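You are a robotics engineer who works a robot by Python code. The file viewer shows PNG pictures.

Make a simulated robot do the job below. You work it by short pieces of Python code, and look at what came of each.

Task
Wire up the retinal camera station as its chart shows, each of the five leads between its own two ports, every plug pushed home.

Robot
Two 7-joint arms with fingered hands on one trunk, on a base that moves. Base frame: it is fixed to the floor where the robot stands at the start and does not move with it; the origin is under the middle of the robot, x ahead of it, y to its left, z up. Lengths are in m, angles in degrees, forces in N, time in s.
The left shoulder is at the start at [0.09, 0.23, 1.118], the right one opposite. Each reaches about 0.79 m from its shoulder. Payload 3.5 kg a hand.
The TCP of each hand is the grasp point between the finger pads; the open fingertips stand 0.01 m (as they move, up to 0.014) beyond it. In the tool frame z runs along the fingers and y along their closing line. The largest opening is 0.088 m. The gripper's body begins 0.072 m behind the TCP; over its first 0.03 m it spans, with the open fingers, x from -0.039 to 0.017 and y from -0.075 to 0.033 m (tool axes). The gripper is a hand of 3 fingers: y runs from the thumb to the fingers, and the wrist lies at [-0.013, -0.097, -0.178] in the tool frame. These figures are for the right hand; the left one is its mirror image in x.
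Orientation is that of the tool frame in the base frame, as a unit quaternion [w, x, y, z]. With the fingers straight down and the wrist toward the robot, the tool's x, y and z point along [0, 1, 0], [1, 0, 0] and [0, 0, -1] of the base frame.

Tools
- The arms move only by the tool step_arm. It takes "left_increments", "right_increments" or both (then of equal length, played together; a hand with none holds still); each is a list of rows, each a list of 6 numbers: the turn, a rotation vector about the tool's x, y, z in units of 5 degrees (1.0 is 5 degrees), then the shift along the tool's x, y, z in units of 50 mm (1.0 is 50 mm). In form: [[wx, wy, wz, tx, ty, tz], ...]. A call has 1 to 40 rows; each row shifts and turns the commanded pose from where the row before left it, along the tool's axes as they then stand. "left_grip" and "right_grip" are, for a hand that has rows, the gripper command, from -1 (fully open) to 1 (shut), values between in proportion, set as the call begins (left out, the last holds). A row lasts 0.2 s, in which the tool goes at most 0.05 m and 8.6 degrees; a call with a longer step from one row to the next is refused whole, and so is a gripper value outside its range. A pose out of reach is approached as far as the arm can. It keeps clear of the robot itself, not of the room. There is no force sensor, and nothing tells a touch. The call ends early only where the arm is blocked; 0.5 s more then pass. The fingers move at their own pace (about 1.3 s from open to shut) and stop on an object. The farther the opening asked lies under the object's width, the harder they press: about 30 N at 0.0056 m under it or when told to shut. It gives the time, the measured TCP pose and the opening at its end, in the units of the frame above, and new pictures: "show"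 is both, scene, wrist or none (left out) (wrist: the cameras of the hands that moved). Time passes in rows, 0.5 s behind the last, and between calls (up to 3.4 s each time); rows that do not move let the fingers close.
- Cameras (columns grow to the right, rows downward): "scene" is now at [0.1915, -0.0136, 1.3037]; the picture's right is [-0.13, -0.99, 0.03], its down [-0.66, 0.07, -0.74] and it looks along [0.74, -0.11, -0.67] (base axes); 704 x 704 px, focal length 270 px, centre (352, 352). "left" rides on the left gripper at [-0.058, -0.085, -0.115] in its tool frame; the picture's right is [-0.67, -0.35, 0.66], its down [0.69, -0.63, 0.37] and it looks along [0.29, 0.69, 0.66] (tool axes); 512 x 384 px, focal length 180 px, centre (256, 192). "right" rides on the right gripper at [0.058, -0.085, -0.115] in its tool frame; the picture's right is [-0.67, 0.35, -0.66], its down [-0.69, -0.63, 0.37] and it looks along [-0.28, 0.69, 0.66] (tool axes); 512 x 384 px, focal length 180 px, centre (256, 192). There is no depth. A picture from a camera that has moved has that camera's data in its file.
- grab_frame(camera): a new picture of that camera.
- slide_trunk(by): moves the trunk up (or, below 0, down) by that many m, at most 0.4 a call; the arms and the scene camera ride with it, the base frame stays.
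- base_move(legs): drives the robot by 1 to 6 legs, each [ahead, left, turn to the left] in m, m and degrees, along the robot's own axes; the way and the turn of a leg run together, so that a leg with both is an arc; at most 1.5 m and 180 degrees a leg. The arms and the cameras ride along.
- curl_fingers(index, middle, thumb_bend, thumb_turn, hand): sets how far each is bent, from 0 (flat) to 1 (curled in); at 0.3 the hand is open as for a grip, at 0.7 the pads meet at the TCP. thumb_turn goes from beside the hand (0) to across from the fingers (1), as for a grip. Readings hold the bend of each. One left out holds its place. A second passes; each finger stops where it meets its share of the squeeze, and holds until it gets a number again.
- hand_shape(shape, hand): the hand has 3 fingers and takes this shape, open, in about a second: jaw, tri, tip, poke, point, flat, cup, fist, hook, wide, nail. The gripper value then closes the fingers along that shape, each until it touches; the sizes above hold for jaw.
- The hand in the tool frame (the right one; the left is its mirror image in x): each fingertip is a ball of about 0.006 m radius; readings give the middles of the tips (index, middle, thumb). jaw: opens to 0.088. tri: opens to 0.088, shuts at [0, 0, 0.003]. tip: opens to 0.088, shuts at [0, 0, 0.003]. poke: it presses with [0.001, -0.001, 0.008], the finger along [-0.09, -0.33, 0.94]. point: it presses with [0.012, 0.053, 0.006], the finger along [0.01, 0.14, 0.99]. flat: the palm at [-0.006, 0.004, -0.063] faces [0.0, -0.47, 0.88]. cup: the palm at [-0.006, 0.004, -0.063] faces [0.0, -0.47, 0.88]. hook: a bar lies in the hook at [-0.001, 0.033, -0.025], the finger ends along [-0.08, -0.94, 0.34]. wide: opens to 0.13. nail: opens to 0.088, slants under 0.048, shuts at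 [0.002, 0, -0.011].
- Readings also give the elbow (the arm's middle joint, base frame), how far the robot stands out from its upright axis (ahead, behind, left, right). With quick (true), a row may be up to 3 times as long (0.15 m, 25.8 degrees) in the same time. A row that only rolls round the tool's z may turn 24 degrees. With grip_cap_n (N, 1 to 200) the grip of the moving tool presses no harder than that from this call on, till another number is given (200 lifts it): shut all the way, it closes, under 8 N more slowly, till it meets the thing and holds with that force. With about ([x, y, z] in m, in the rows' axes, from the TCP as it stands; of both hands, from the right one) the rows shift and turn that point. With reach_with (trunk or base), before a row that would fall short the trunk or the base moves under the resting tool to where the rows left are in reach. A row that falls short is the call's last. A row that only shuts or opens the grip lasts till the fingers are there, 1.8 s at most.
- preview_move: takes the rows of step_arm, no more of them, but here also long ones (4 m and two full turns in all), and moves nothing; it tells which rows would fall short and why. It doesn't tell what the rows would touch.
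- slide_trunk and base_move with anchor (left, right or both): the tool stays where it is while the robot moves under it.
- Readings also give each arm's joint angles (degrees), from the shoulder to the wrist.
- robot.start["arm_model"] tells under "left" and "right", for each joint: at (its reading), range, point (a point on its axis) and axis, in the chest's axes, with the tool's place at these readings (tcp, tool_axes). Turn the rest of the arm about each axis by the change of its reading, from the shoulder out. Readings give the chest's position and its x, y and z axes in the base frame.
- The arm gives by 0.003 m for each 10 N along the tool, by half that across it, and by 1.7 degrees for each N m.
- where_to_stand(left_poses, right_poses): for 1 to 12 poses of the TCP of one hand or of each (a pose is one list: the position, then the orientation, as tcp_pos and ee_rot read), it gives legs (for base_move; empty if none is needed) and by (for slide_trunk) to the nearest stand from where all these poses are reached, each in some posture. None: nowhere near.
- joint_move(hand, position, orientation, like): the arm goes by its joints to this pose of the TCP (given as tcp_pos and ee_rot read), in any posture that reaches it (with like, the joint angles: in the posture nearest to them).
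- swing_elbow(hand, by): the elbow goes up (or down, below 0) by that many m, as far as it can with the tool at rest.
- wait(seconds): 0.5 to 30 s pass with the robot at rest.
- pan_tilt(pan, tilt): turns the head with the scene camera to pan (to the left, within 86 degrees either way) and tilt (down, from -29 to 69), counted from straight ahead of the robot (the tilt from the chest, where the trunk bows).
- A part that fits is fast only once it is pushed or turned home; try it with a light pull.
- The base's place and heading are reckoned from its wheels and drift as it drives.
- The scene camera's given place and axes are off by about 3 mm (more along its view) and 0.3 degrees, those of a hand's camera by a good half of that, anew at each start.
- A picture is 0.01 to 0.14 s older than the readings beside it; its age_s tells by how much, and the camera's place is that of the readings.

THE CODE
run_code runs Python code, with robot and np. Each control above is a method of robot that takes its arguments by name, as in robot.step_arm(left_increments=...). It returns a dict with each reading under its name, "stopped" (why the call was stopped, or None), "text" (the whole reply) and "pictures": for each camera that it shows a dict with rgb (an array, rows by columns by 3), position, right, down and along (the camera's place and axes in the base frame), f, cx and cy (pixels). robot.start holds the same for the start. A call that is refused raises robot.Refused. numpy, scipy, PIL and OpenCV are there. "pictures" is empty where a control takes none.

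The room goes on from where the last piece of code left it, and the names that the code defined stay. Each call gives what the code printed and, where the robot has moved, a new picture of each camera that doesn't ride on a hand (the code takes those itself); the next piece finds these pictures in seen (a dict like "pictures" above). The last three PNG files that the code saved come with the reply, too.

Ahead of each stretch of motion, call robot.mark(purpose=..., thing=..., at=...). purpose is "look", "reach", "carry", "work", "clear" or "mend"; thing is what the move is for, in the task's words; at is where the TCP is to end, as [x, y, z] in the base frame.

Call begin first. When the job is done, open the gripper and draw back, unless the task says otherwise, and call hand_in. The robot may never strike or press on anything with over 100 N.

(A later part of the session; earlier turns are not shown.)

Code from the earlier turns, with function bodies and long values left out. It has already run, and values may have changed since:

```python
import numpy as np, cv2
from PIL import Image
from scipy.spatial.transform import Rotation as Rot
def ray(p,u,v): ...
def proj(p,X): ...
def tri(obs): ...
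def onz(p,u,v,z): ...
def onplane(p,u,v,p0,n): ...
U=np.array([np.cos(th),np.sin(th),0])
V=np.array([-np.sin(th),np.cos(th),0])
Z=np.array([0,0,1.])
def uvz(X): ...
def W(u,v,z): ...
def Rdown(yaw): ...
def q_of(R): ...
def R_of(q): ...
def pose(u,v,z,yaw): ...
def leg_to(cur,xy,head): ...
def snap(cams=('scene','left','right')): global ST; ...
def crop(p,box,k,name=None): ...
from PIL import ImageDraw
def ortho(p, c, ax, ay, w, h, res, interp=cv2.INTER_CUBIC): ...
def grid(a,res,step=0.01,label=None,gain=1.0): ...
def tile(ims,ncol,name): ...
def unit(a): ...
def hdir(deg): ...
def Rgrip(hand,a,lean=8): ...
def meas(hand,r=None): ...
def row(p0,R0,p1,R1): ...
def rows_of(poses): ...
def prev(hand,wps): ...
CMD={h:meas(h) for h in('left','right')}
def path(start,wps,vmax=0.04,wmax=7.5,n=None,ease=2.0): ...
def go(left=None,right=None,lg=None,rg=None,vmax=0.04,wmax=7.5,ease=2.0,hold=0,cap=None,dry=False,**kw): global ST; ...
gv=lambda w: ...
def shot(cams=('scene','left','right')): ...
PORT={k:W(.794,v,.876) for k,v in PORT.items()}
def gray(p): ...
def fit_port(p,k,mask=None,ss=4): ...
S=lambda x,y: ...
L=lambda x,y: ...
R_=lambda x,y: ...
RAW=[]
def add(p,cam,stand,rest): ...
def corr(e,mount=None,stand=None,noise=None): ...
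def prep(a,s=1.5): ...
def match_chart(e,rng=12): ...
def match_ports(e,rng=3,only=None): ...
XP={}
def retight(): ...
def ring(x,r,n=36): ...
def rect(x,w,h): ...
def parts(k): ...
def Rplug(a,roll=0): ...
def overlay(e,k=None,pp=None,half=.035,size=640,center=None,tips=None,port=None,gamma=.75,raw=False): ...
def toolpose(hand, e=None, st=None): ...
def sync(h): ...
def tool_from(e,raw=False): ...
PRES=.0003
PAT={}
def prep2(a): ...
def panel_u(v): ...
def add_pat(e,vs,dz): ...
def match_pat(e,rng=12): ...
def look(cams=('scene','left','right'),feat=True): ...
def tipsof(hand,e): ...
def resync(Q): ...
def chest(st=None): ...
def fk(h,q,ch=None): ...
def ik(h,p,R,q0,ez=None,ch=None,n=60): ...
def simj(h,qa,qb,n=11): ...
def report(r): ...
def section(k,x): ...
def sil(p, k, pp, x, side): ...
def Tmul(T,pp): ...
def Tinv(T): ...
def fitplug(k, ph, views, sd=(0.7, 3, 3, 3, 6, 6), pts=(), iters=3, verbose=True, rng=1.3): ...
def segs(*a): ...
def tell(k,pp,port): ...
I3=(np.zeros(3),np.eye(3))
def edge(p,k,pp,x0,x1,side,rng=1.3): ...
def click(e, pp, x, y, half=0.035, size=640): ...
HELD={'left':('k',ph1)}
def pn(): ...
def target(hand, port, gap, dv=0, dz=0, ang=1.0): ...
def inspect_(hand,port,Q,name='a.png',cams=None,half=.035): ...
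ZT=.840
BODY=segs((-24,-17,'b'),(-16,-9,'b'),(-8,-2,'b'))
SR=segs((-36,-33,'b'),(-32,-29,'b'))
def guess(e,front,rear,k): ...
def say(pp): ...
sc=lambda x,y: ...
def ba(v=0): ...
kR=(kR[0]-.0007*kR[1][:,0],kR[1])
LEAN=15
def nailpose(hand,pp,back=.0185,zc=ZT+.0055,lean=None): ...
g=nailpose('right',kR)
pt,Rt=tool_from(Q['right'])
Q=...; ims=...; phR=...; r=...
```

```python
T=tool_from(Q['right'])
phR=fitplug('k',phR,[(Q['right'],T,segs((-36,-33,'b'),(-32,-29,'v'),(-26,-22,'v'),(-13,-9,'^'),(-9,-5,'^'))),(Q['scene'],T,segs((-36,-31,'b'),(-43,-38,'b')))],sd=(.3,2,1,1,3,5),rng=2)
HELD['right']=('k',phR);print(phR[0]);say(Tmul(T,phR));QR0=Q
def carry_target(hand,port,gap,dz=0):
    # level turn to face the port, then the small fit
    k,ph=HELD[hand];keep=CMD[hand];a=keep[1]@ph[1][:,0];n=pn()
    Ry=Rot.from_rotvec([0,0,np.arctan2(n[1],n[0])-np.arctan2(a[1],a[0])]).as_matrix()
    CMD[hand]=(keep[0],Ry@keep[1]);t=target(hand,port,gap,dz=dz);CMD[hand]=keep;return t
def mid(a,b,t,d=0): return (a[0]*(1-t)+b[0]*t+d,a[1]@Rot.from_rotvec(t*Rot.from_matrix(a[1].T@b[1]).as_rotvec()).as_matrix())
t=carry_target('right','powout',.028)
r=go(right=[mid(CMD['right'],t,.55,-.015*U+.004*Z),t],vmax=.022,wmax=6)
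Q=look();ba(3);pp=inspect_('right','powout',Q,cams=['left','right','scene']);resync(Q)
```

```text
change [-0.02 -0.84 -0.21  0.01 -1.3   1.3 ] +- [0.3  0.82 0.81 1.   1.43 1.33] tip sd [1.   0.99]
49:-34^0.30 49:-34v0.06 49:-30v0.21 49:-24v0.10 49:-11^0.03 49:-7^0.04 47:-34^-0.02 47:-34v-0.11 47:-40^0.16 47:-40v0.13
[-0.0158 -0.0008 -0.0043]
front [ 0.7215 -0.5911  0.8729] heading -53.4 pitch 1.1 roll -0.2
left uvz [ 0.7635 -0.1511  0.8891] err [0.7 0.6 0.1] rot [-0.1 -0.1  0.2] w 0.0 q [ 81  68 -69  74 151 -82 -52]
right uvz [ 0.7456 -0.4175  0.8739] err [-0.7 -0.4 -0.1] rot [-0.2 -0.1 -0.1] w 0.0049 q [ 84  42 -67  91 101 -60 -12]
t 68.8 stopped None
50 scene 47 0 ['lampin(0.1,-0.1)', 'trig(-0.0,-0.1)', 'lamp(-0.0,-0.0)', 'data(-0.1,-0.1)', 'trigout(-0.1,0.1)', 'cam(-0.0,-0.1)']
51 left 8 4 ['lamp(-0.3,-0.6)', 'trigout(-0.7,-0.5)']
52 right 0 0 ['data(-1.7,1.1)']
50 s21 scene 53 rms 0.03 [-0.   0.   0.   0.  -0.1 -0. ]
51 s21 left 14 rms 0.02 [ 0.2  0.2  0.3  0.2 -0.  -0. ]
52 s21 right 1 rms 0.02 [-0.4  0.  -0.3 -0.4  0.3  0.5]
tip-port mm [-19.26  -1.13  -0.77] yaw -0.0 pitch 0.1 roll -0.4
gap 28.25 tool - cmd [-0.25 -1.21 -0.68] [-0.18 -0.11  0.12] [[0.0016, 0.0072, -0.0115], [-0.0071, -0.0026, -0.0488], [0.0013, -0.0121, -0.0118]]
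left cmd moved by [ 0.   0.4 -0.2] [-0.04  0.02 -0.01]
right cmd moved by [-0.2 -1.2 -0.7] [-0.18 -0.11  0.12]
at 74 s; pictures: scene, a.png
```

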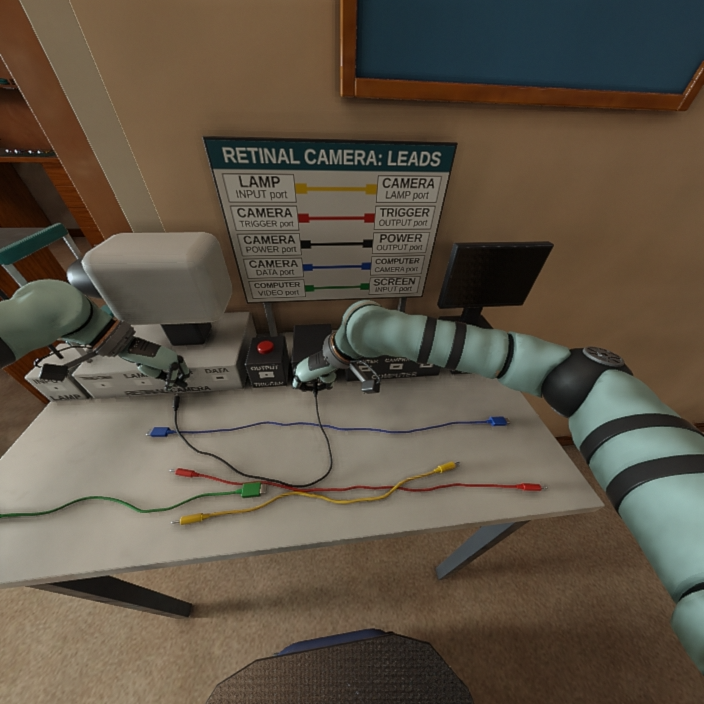

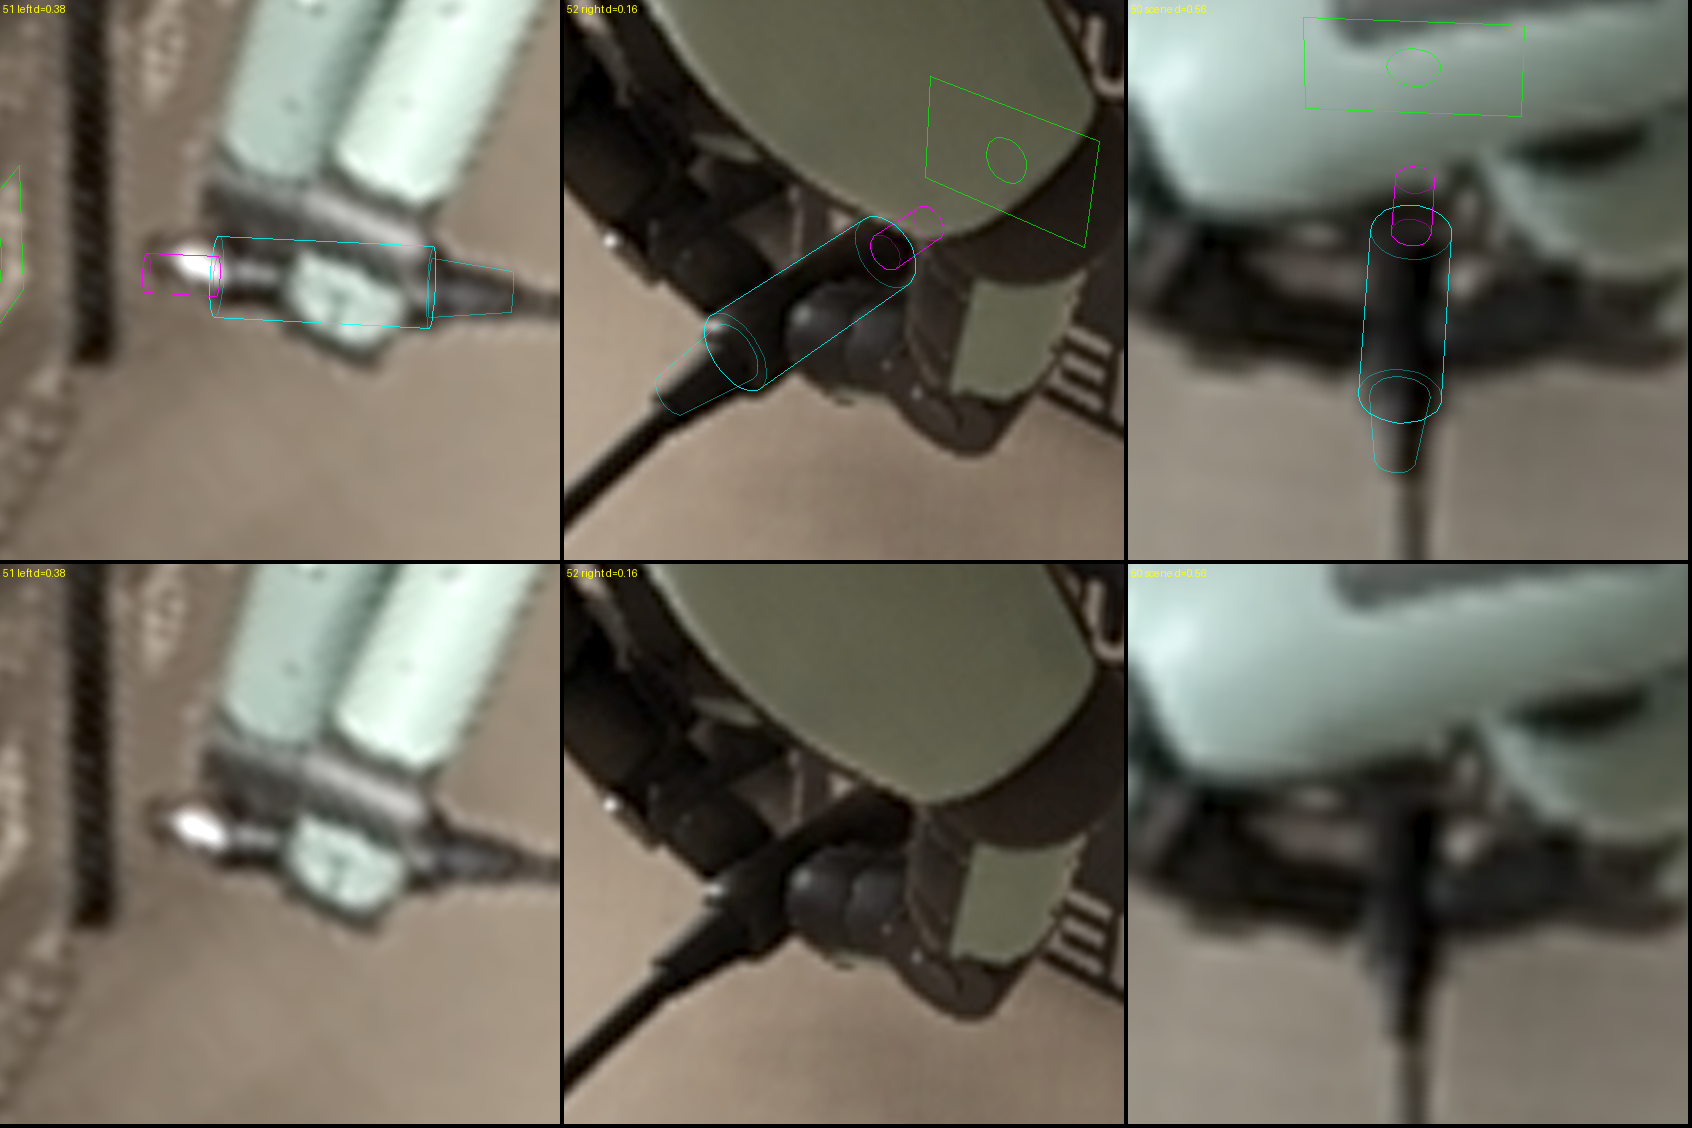

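```python
QR1=Q
a=(255*(Q['right']['raw']['rgb']/255.)**.7).astype(np.uint8);Image.fromarray(a).resize((1280,960),Image.BICUBIC).save('r.png')
T=tool_from(Q['right'])
vw=[(Q['right'],T,segs((-36,-33,'b'),(-32,-29,'v'),(-26,-23,'v'),(-15,-11,'^'),(-11,-7,'^'))),(Q['scene'],T,segs((-36,-31,'b'),(-43,-38,'b'),(-27,-24,'b'))),(Q['left'],T,segs((-36,-31,'b'),(-43,-38,'b'),(-6,-1,'v')))]
ph2=fitplug('k',phR,vw,sd=(.3,2,2,1,5,5),rng=1.8);pp=Tmul(T,ph2);tell('k',pp,'powout')
tile([overlay(Q[c],'k',pp,half=.028,gamma=.55,raw=rw) for rw in(False,True) for c in('left','right','scene')],3,'a.png')
```

```text
change [ 0.02 -0.39  1.24 -0.   -3.94  1.43] +- [0.3  0.38 0.34 1.   0.62 0.7 ] tip sd [0.48 0.43]
52:-34^-0.12 52:-34v-0.28 52:-30v-0.01 52:-24v-0.20 52:-13^0.12 52:-9^-0.49 50:-34^-0.75 50:-34v-0.05 50:-40^-0.27 50:-40v0.72 50:-26^0.17 50:-26v-0.24 51:-34^0.18 51:-34v0.22 51:-40^0.03 51:-40v0.53 51:-4v-0.11
tip-port mm [-19.26  -1.28   1.09] yaw 1.4 pitch 4.0 roll -0.5
at 74 s; pictures: r.png, a.png
```

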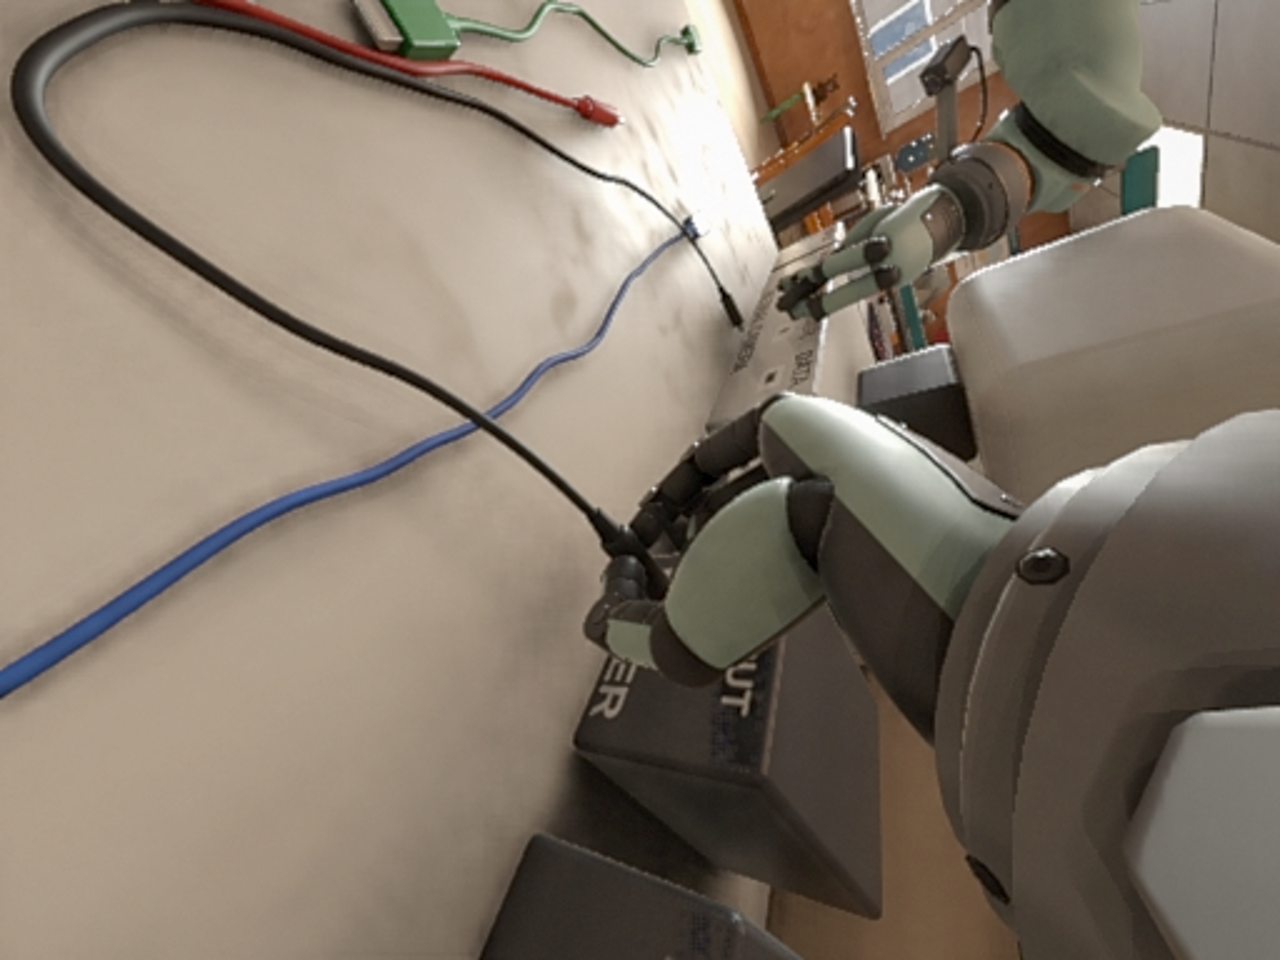

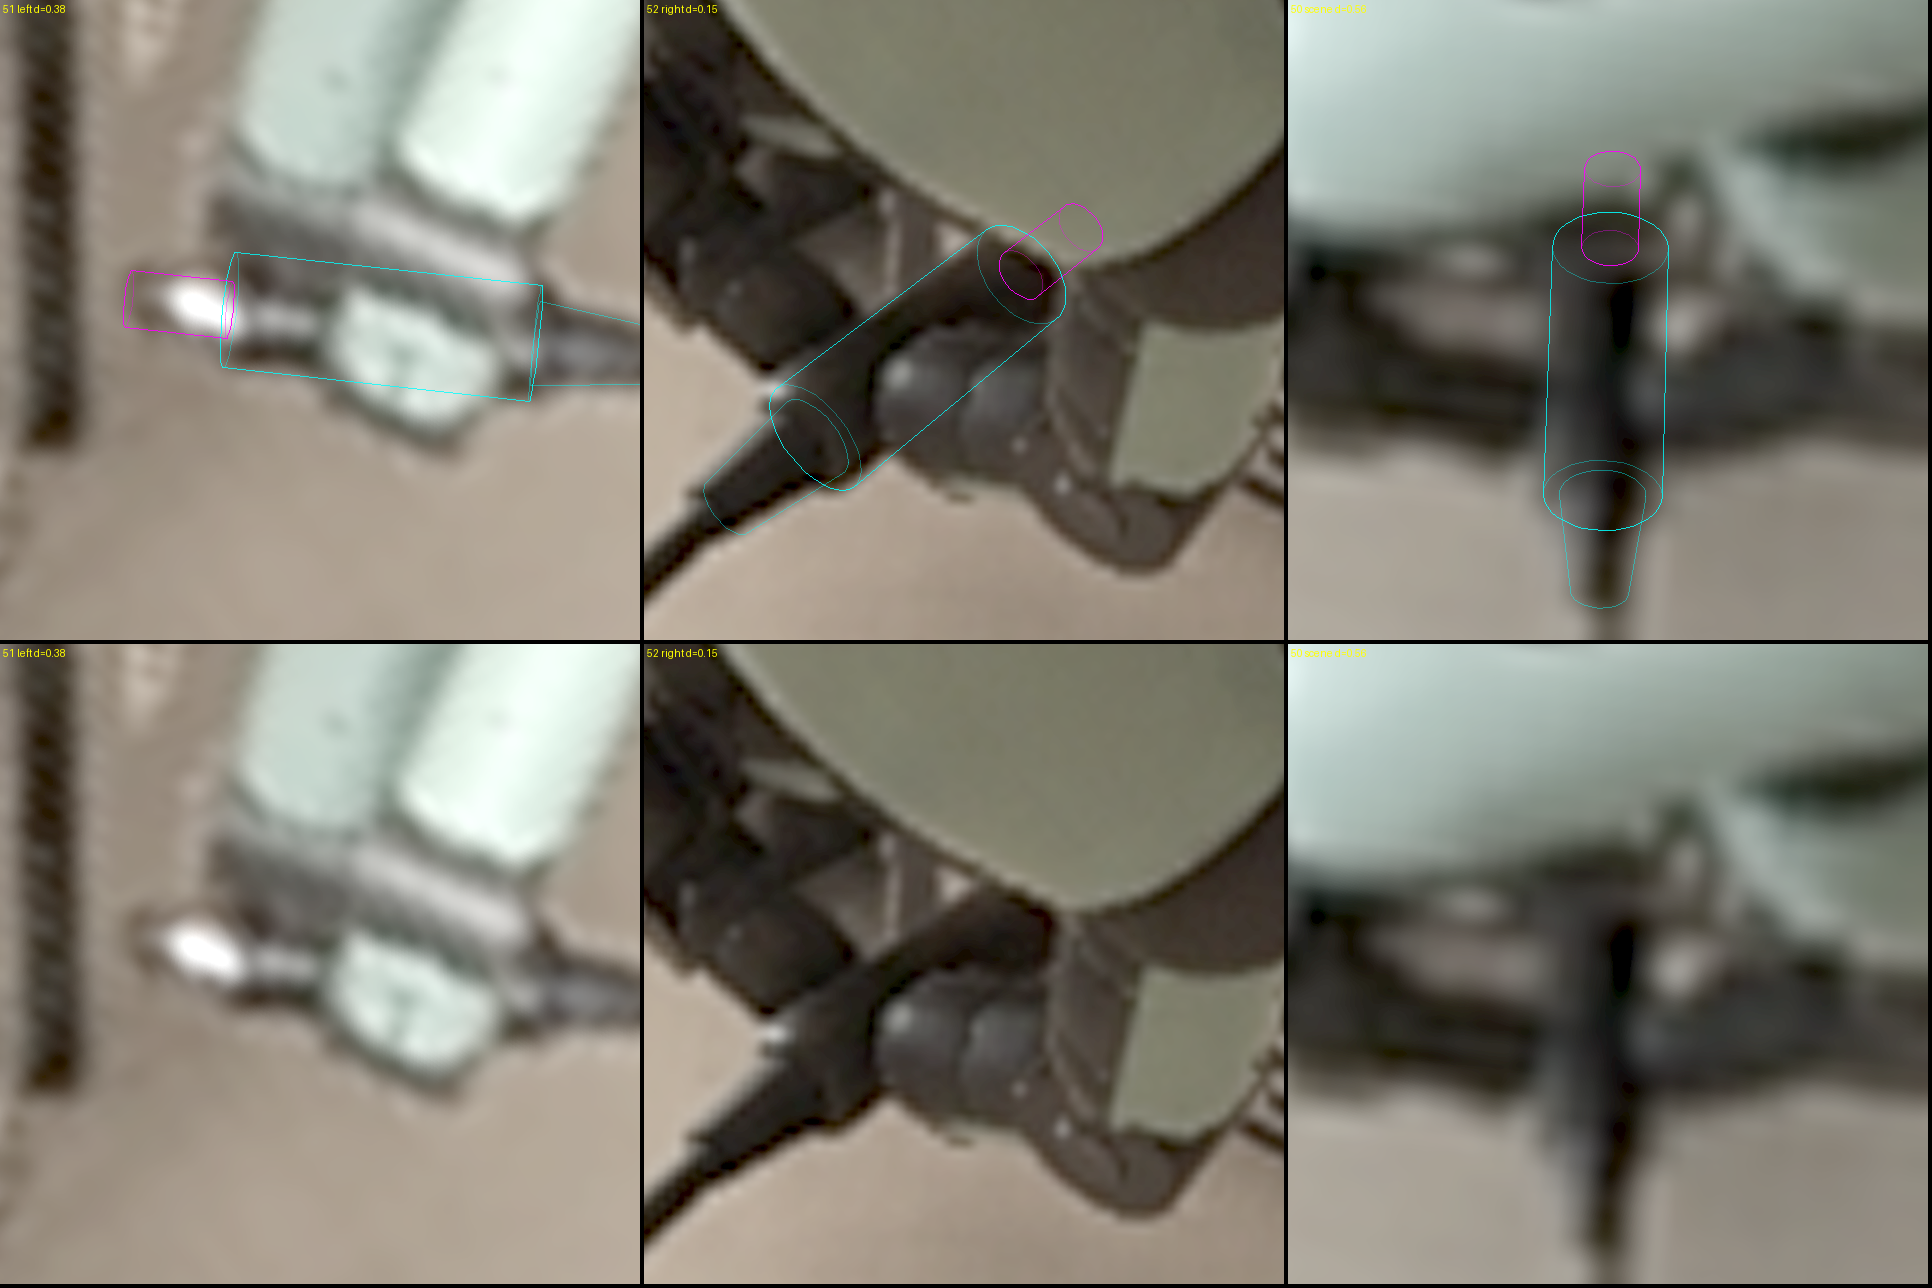

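```python
SP={}
def prep3(a): return cv2.GaussianBlur(a.astype(np.float32).mean(2),(0,0),2.0)
def add_small(e,v0,v1,dz,show=None):
    p=corr(e)
    for v in np.arange(v0,v1-1e-6,-.008):
        X=W(panel_u(v),v,PORT['powout'][2]+dz);k='s%.3f_%d'%(v,dz*1000)
        ref=prep3(ortho(p,X,-V,-Z,56*PRES,68*PRES,PRES))[8:-8,8:-8]
        if ref.std()>12: SP[k]=ref;XP[k]=X;PAT[k]=None
def _peak(m,rng):
    iy,ix=np.unravel_index(m.argmax(),m.shape)
    if not(0<ix<2*rng and 0<iy<2*rng):return None
    sub=lambda a,b,c:.5*(a-c)/(a-2*b+c)
    return ix-rng+sub(*m[iy,ix-1:ix+2]),iy-rng+sub(*m[iy-1:iy+2,ix])
def match_pat(e,rng=10):
    if e['cam']=='scene':return 0
    p=corr(e);n=0
    for k,ref in PAT.items():
        small=ref is None;X=XP[k];hw,hh=(.008,.01) if small else (.017,.013);cs=np.array([X+a*hw*V+b*hh*Z for a in(-1,1) for b in(-1,1)])
        if ((cs-p['position'])@p['along']).min()<.03:continue
        q=proj(p,cs);H,Wd=p['rgb'].shape[:2]
        if q.min()<0 or q[:,0].max()>Wd or q[:,1].max()>H:continue
        J=np.stack([proj(p,X+.001*V)-proj(p,X),proj(p,X+.001*Z)-proj(p,X)],1)
        if np.linalg.svd(J)[1].min()<(.45 if small else .3):continue
        if small: o=prep3(ortho(p,X,-V,-Z,(56+2*rng)*PRES,(68+2*rng)*PRES,PRES))[8:-8,8:-8];ref=SP[k]
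        else: o=prep2(ortho(p,X,-V,-Z,(140+2*rng)*PRES,(114+2*rng)*PRES,PRES))[30:-30,30:-30]
        m=cv2.matchTemplate(o,ref,cv2.TM_CCOEFF_NORMED);d=_peak(m,rng)
        if m.max()<(.92 if small else .88) or d is None:continue
        e['obs'][k]=(proj(p,X-V*d[0]*PRES-Z*d[1]*PRES),.13 if small else .1);n+=1
    return n
for dz in(.021,-.029):
    add_small(RAW[7],-.293,-.342,dz);add_small(RAW[7],-.389,-.447,dz)
add_small(RAW[20],-.505,-.69,.021);add_small(RAW[20],-.549,-.648,-.029)
add_small(RAW[16],-.07,-.098,.021);add_small(RAW[16],-.122,-.165,.021);add_small(RAW[16],-.07,-.15,-.029)
print(len(SP),[(e['id'],match_pat(e)) for e in RAW if e['cam']!='scene' and e['id']>6])
ba(True if 0 else 3)
T=tool_from(Q['right']);vw=[(v[0],T,v[2]) for v in vw]
ph2=fitplug('k',ph2,vw,sd=(.3,2,2,1,5,5),rng=1.8,pts=[(Q['left'],T,np.array([.008,0,0]),click(Q['left'],pp,138,293,half=.028),.25)]);pp=Tmul(T,ph2);tell('k',pp,'powout')
```

```text
81 [(7, 36), (8, 34), (9, 25), (11, 27), (13, 30), (16, 22), (17, 34), (18, 33), (20, 52), (22, 27), (24, 28), (26, 23), (27, 19), (29, 18), (30, 19), (32, 19), (33, 19), (35, 19), (36, 10), (38, 19), (39, 31), (41, 19), (42, 24), (44, 20), (45, 24), (46, 24), (48, 20), (49, 28), (51, 18), (52, 4)]
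50 s21 scene 53 rms 0.03 [-0.   0.   0.   0.  -0.1 -0. ]
51 s21 left 28 rms 0.02 [ 0.2  0.2  0.3  0.3 -0.2 -0. ]
52 s21 right 5 rms 0.04 [-0.5  0.2 -0.3 -0.7  0.3  0.3]
change [ 0.09 -0.16  0.35  0.   -0.31 -0.19] +- [0.26 0.31 0.23 1.   0.47 0.61] tip sd [0.4 0.3]
52:-34^-0.08 52:-34v-0.31 52:-30v-0.05 52:-24v-0.23 52:-13^0.10 52:-9^-0.49 50:-34^-0.83 50:-34v0.03 50:-40^-0.35 50:-40v0.81 50:-26^0.09 50:-26v-0.18 51:-34^0.14 51:-34v0.26 51:-40^0.01 51:-40v0.54 51:-4v0.02
tip-port mm [-19.28  -1.28   1.4 ] yaw 1.2 pitch 4.3 roll -0.5
at 74 s; pictures: none, as the robot has not moved
```

```python
HELD['right']=('k',ph2);resync(Q)
r=go(right=[target('right','powout',.0125)],vmax=.007,wmax=2)
Q=look();ba(3)
def refit(hand,Q,S3,sd=(.3,1,1,1,2,2),rng=1.5,pts=()):
    k,ph=HELD[hand];T=tool_from(Q[hand]);other='left' if hand=='right' else 'right'
    vw=[(Q[c],T,S3[n]) for c,n in((hand,'own'),('scene','scene'),(other,'obs')) if c in Q and S3.get(n)]
    HELD[hand]=(k,fitplug(k,ph,vw,sd=sd,rng=rng,pts=pts))
SK=dict(own=segs((-36,-33,'b'),(-32,-29,'v'),(-26,-23,'v'),(-15,-11,'^'),(-11,-7,'^')),scene=segs((-36,-31,'b'),(-27,-24,'b')),obs=segs((-36,-31,'b'),(-6,-1,'v')))
refit('right',Q,SK)
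pp=inspect_('right','powout',Q,cams=['left','right','scene'],half=.03);resync(Q)
```

```text
left cmd moved by [ 0. -0. -0.] [ 0.   -0.01 -0.  ]
right cmd moved by [-0.1  0.1  0. ] [-0.02  0.01 -0.01]
left uvz [ 0.7636 -0.151   0.8891] err [0.6 0.3 0.3] rot [-0.1 -0.1  0.2] w 0.0 q [ 81  68 -69  74 151 -82 -52]
right uvz [ 0.7606 -0.4157  0.8733] err [-0.5  0.6 -0.4] rot [ 0.3 -0.2 -0.1] w 0.0052 q [ 85  40 -66  84 108 -63 -16]
t 77.2 stopped None
53 scene 48 0 ['lampin(0.2,-0.1)', 'trig(0.0,-0.1)', 'lamp(0.0,-0.0)', 'data(-0.0,-0.1)', 'trigout(-0.0,0.1)', 'cam(0.0,-0.1)', 'video(0.1,-0.1)']
54 left 9 19 ['lamp(-0.3,-0.6)', 'trigout(-0.7,-0.4)']
55 right 0 1 ['data(0.8,-0.6)']
53 s22 scene 55 rms 0.03 [ 0.  0. -0.  0. -0. -0.]
54 s22 left 29 rms 0.03 [ 0.1  0.2  0.2  0.3 -0.2 -0. ]
55 s22 right 2 rms 0.02 [ 0.1  0.   0.1  0.5  0.  -0.6]
change [-0.    0.2   0.02  0.01 -0.16 -0.91] +- [0.3  0.3  0.29 1.   0.63 0.62] tip sd [0.39 0.38]
55:-34^0.12 55:-34v0.05 55:-30v-0.05 55:-24v0.02 55:-13^0.07 55:-9^-0.06 53:-34^-0.38 53:-34v-0.02 53:-26^-0.33 53:-26v-0.27 54:-34^0.06 54:-34v0.29 54:-4v-0.01
tip-port mm [-4.01 -0.3   0.61] yaw -1.1 pitch 0.3 roll -0.3
gap 13.00 tool - cmd [-0.46 -0.31  0.44] [ 0.14 -0.19 -0.05] [[0.0016, 0.0072, -0.0115], [-0.0071, -0.0026, -0.0488], [0.0022, -0.012, -0.0113]]
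left cmd moved by [-0.  0. -0.] [-0.  0.  0.]
right cmd moved by [-0.5 -0.3  0.4] [ 0.14 -0.19 -0.05]
at 82 s; pictures: scene, a.png
```

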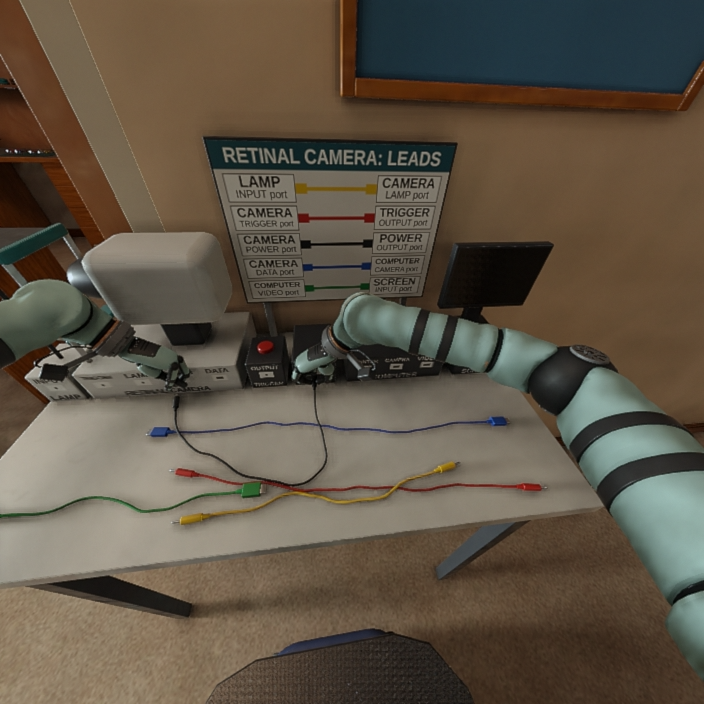

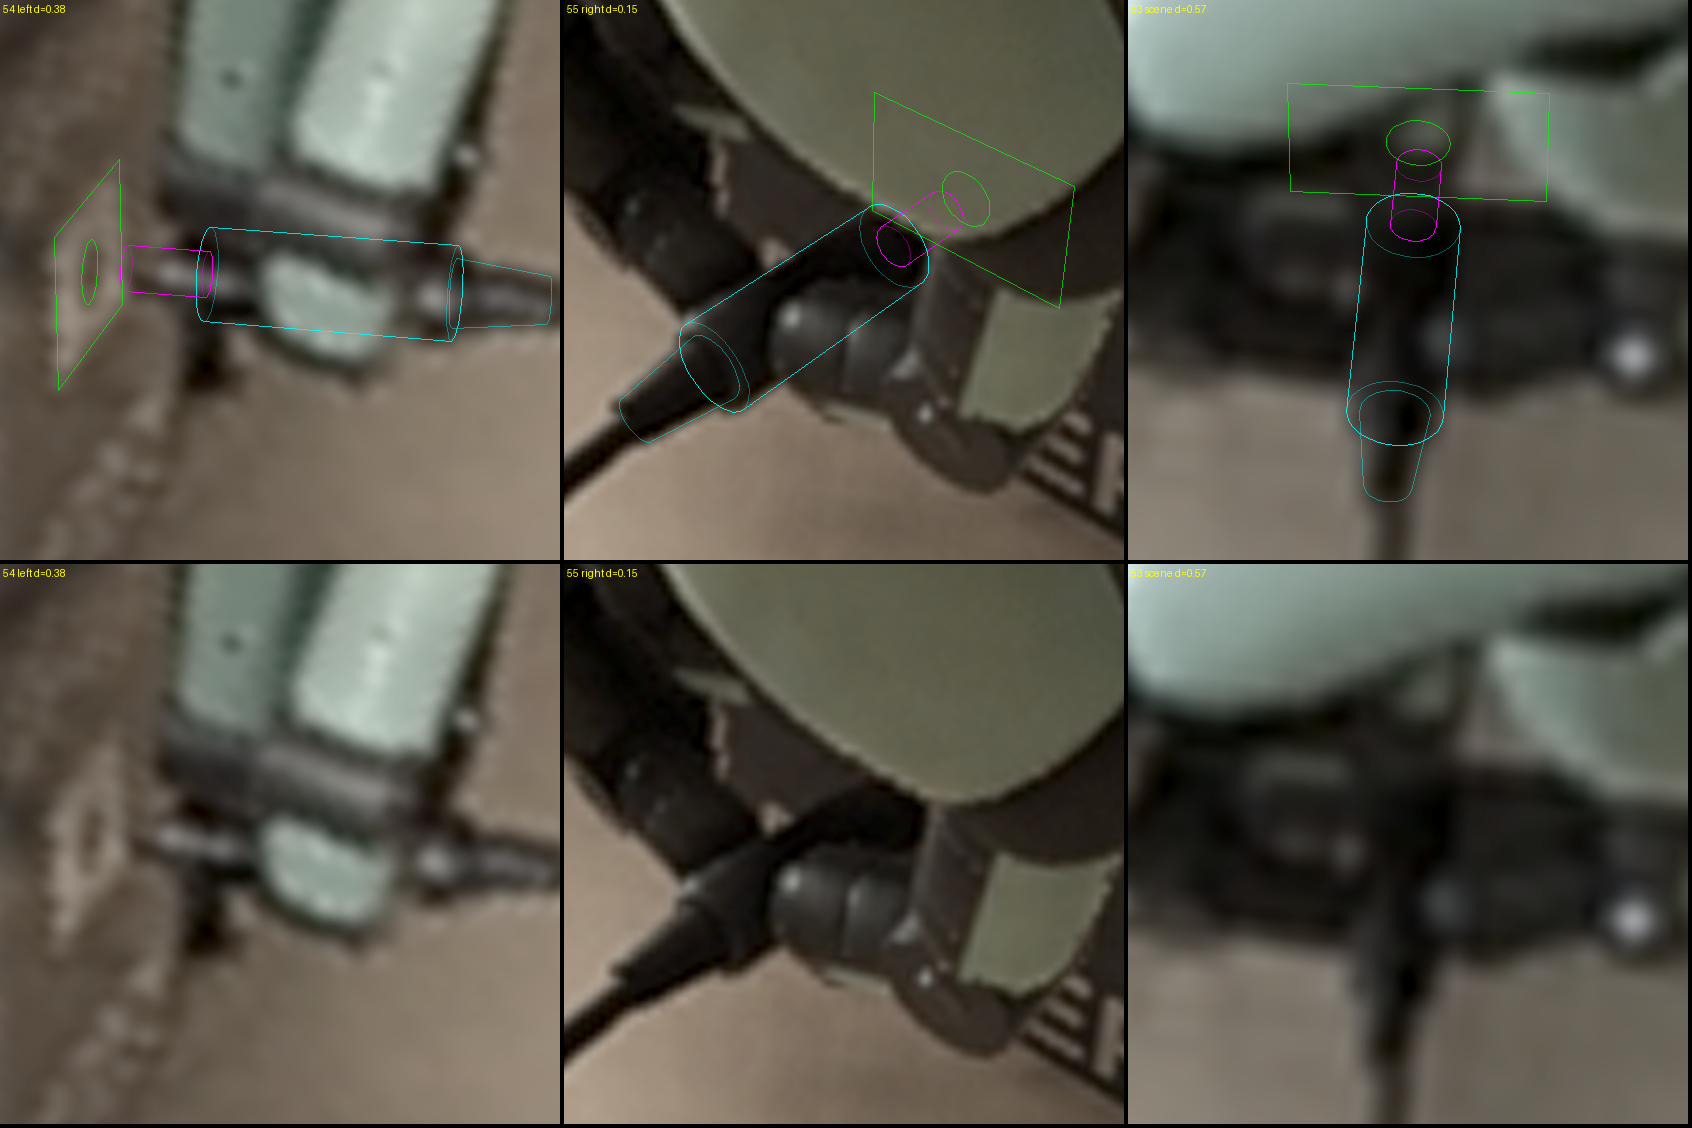

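```python
robot.mark(purpose='work',thing='black lead, right plug into the POWER OUTPUT port',at=target('right','powout',0)[0].tolist())
r=go(right=[target('right','powout',.011,ang=.5),target('right','powout',.0065,ang=.5)],vmax=.0015,ease=0)
Q=look();ba(3)
old=HELD['right'];refit('right',Q,SK);
pp=inspect_('right','powout',Q,cams=['left','right','scene'],half=.03)
```

```text
left uvz [ 0.7634 -0.1509  0.8891] err [0.5 0.3 0.4] rot [-0.1 -0.1  0.2] w 0.0 q [ 81  68 -69  74 151 -82 -52]
right uvz [ 0.7662 -0.4158  0.8728] err [-0.9  0.7 -0.9] rot [ 0.   0.1 -0.2] w 0.0056 q [ 85  39 -66  81 109 -64 -18]
t 84.1 stopped None
56 scene 48 0 ['lampin(0.1,0.0)', 'trig(0.1,0.0)', 'lamp(-0.2,0.1)', 'data(-0.1,-0.0)', 'trigout(-0.0,0.1)', 'cam(0.0,-0.0)', 'video(0.1,-0.0)']
57 left 7 18 ['lamp(-0.3,-0.6)', 'trigout(-0.7,-0.5)']
58 right 0 1 ['data(0.6,0.1)']
56 s23 scene 55 rms 0.03 [-0.  -0.  -0.   0.1 -0.  -0. ]
57 s23 left 27 rms 0.02 [ 0.1  0.3  0.3  0.3 -0.3 -0. ]
58 s23 right 2 rms 0.03 [-0.1 -0.4 -0.2  0.2  0.3 -0.7]
change [ 0.01 -0.41  0.66  0.   -2.22 -0.64] +- [0.3  0.34 0.34 1.   0.73 0.71] tip sd [0.44 0.44]
58:-34^-0.37 58:-34v0.04 58:-30v-0.05 58:-24v0.01 58:-13^0.14 58:-9^-0.14 56:-34^0.60 56:-34v-0.77 56:-26^-0.46 56:-26v-0.89 57:-34^0.47 57:-34v0.01 57:-4v-0.14
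tip-port mm [ 3.05 -0.13  0.31] yaw -1.3 pitch 2.1 roll -0.3
gap 5.94 tool - cmd [ 0.52  0.45 -0.6 ] [-0.04  0.28 -0.06] [[0.0034, 0.0073, -0.0115], [-0.0071, -0.0026, -0.0488], [0.0018, -0.0109, -0.0112]]
at 89 s; pictures: scene, a.png
```

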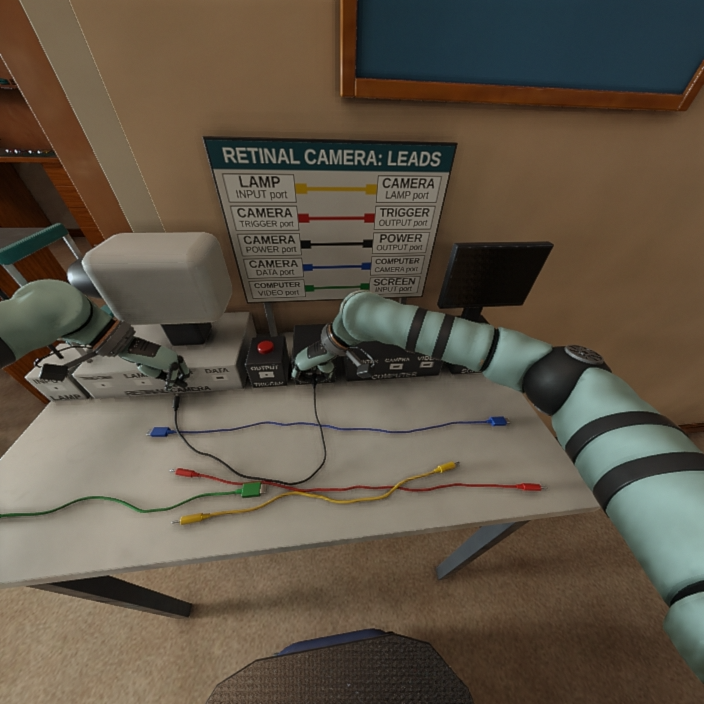

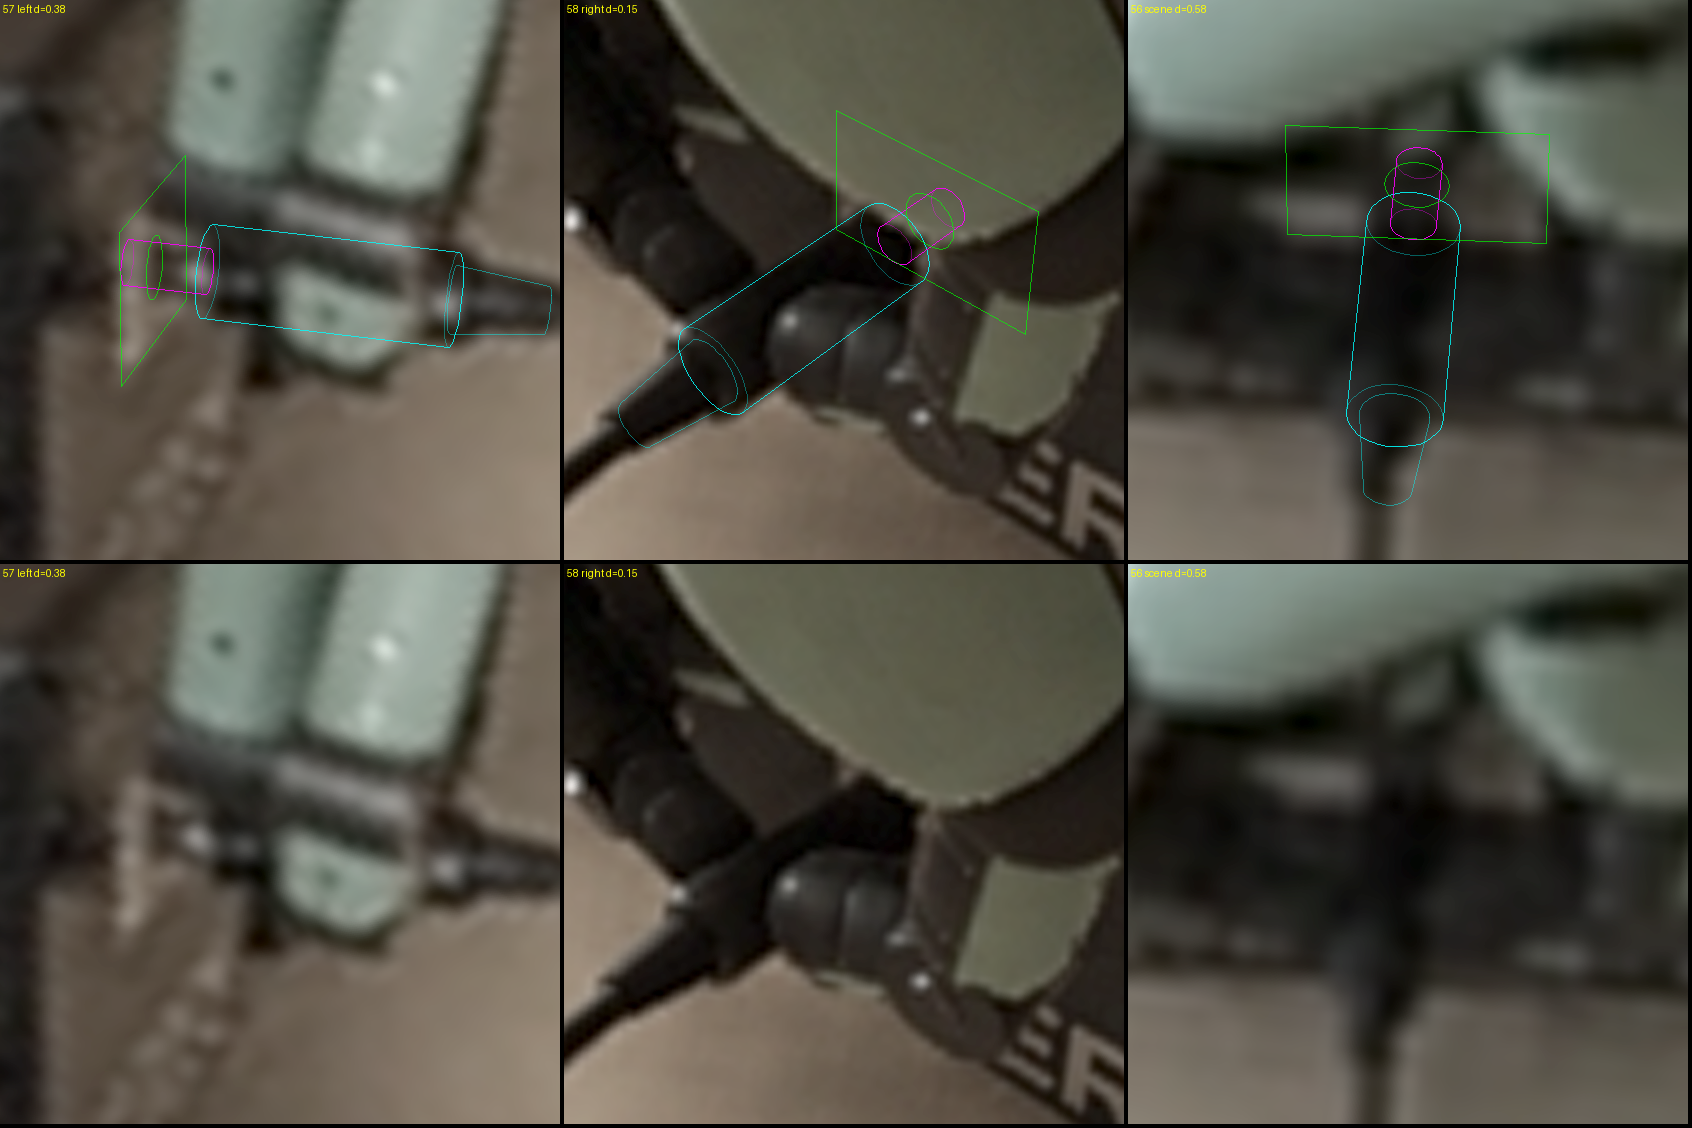

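```python
def track(e0,e1,X,hw,hh,guess=np.zeros(3),rng=.004,res=.00025):
    p0,p1=corr(e0),corr(e1);w=unit(X-p0['position']);x=unit(np.cross(w,Z));y=np.cross(w,x);n=int(rng/res)
    a=ortho(p0,X,x,y,2*hw,2*hh,res).astype(np.float32);b=ortho(p1,X+guess,x,y,2*hw+2*n*res,2*hh+2*n*res,res).astype(np.float32)
    m=cv2.matchTemplate(b,a,cv2.TM_CCOEFF_NORMED);d=_peak(m,n)
    if d is None:return None
    return np.stack([x,y]),np.array([x@guess+d[0]*res,y@guess+d[1]*res]),m.max()
def moved(Qa,Qb,hand,off=None,hw=.018,hh=.014,guess=None):
    Ta,Tb=tool_from(Qa[hand]),tool_from(Qb[hand]);other='left' if hand=='right' else 'right'
    g=Tb[0]-Ta[0] if guess is None else guess;A=[];b=[]
    for c,o in((other,[0,.035,-.035]),('scene',[0,0,-.075])):
        t=track(Qa[c],Qb[c],Ta[0]+Ta[1]@np.array(o if off is None else off),hw,hh,g)
        if t:A.append(t[0]);b.append(t[1]);print(c,'ncc %.3f'%t[2],(t[1]*1e3).round(2))
    d=np.linalg.lstsq(np.concatenate(A),np.concatenate(b),rcond=None)[0];print('hand moved',(uvz(d)*1e3).round(2),'by own camera',(uvz(Tb[0]-Ta[0])*1e3).round(2));return d
QR2={'scene':RAW[53],'left':RAW[54],'right':RAW[55]};QR3=Q
moved(QR2,QR3,'right');print('commanded',uvz(CMD['right'][0]-tool_from(RAW[55])[0])*1e3)
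ppa=Tmul(tool_from(RAW[55]),old[1])
for c in('left','scene'):
    t=track(QR2[c],QR3[c],ppa[0]-.033*ppa[1][:,0],.008,.006,.006*U);print(c,uvz(t[0]).round(2),t[1]*1e3,t[2])
# plug against its own camera
a,b=[cv2.resize(e['raw']['rgb'][195:260,215:290],None,fx=10,fy=10,interpolation=cv2.INTER_CUBIC) for e in(RAW[55],RAW[58])]
Image.fromarray((255*(np.concatenate([a,b],1)/255.)**.55).astype(np.uint8)).save('a.png')
```

```text
left ncc 0.905 [-5.48  0.9 ]
scene ncc 0.988 [-0.29 -4.46]
hand moved [ 5.91  0.76 -0.49] by own camera [ 6.97  0.5  -1.15]
commanded [ 6.4487  0.0527 -0.5485]
left [[-0.99 -0.13  0.  ]
 [-0.04  0.32 -0.95]] [-6.2136  0.8634] 0.95629364
scene [[ 0.06 -1.    0.  ]
 [-0.75 -0.04 -0.65]] [-1.825  -2.3393] 0.9312591
at 89 s; pictures: a.png
```

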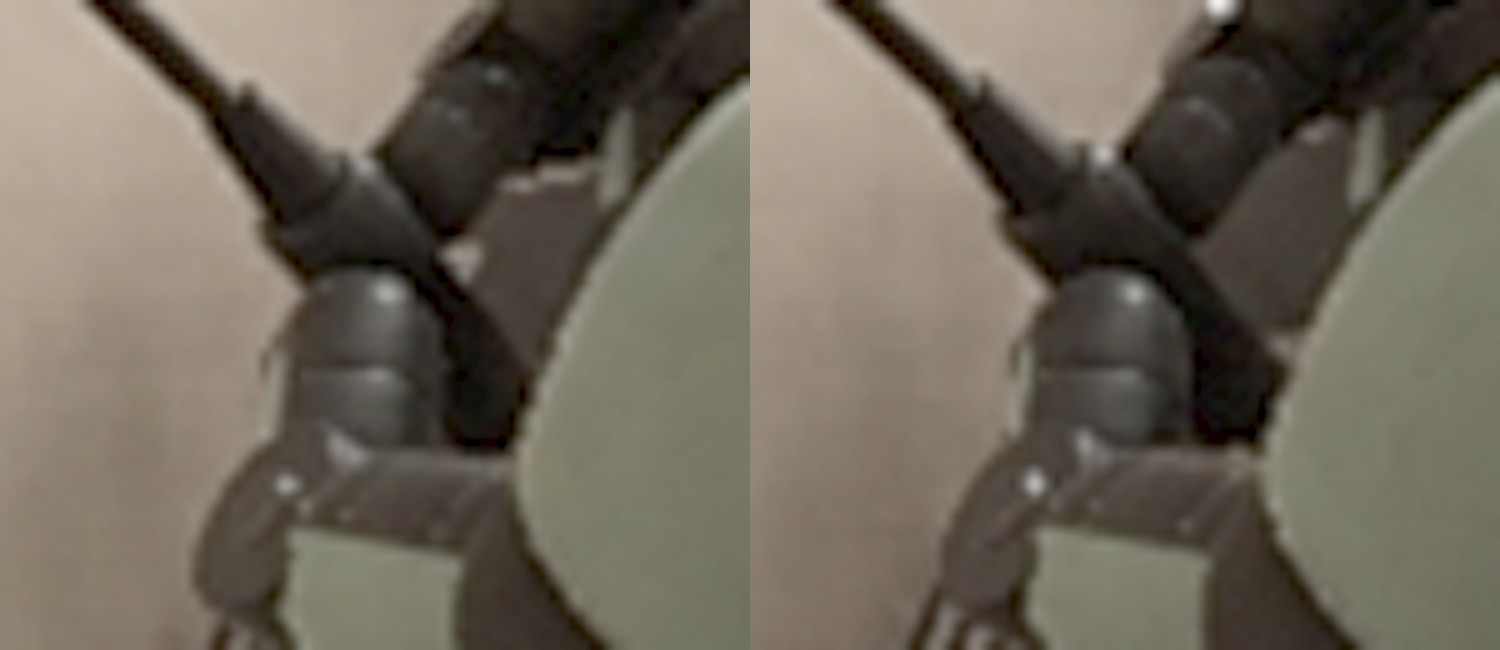

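```python
def nudge(hand,du=0,dv=0,dz=0,v=.001,**kw):
    p,R=CMD[hand];return go(**{hand:[(p+du*pn()+dv*V+dz*Z,R)]},vmax=v,ease=0,**kw)
def owncmp(es,name='b.png',k=8):
    ims=[]
    for e in es:
        a=e['raw']['rgb'][195:260,215:290] if e['cam']=='right' else e['raw']['rgb'][195:260,222:297]
        ims.append(Image.fromarray((255*(cv2.resize(a,None,fx=k,fy=k,interpolation=cv2.INTER_CUBIC)/255.)**.55).astype(np.uint8)))
        d=ImageDraw.Draw(ims[-1],'RGBA')
        for g in range(0,80,10):d.line([(g*k,0),(g*k,999)],fill=(0,255,255,70));d.line([(0,g*k),(999,g*k)],fill=(0,255,255,70))
    return ims
def portview(es,port,half=.03,size=600,gamma=.55,back=.015):
    ims=[]
    for e in es:
        im=overlay(e,center=PORT[port]-back*U,half=half,size=size,gamma=gamma,port=port);d=ImageDraw.Draw(im,'RGBA')
        for g in range(0,size,100):d.line([(g,0),(g,999)],fill=(0,255,255,50));d.line([(0,g),(999,g)],fill=(0,255,255,50))
        ims.append(im)
    return ims
r=nudge('right',.002)
Q=look();ba(3);QR4=Q
moved(QR3,Q,'right',guess=.002*U)
tile(owncmp([RAW[55],RAW[58],Q['right']])+portview([RAW[54],RAW[57],Q['left']],'powout')+portview([RAW[53],RAW[56],Q['scene']],'powout'),3,'a.png')
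```

```text
left uvz [ 0.7624 -0.1499  0.8885] err [-0.5  1.3 -0.2] rot [-0.1 -0.1  0.2] w 0.0 q [ 81  68 -69  74 151 -82 -52]
right uvz [ 0.7694 -0.4145  0.8746] err [0.3 2.  0.9] rot [ 0.   0.1 -0.2] w 0.0056 q [ 85  38 -66  80 110 -64 -18]
t 92.1 stopped None
59 scene 47 0 ['lampin(-0.1,0.0)', 'trig(-0.2,-0.0)', 'lamp(-0.1,0.1)', 'data(-0.3,-0.0)', 'trigout(-0.2,0.1)', 'cam(-0.1,-0.1)', 'video(-0.1,-0.1)']
60 left 8 18 ['lamp(-0.2,-0.5)', 'trigout(-0.8,-0.4)']
61 right 0 1 ['data(-1.9,-1.1)']
59 s24 scene 54 rms 0.03 [-0.   0.1  0.  -0.  -0.   0. ]
60 s24 left 27 rms 0.02 [ 0.1  0.1  0.2  0.3 -0.3  0. ]
61 s24 right 2 rms 0.02 [-0.4  0.8  0.8  1.4  0.   0.2]
left ncc 0.953 [-0.74 -0.29]
scene ncc 0.996 [ 0.81 -1.93]
hand moved [ 1.33 -0.65  0.54] by own camera [2.15 0.05 0.47]
at 97 s; pictures: scene, a.png
```

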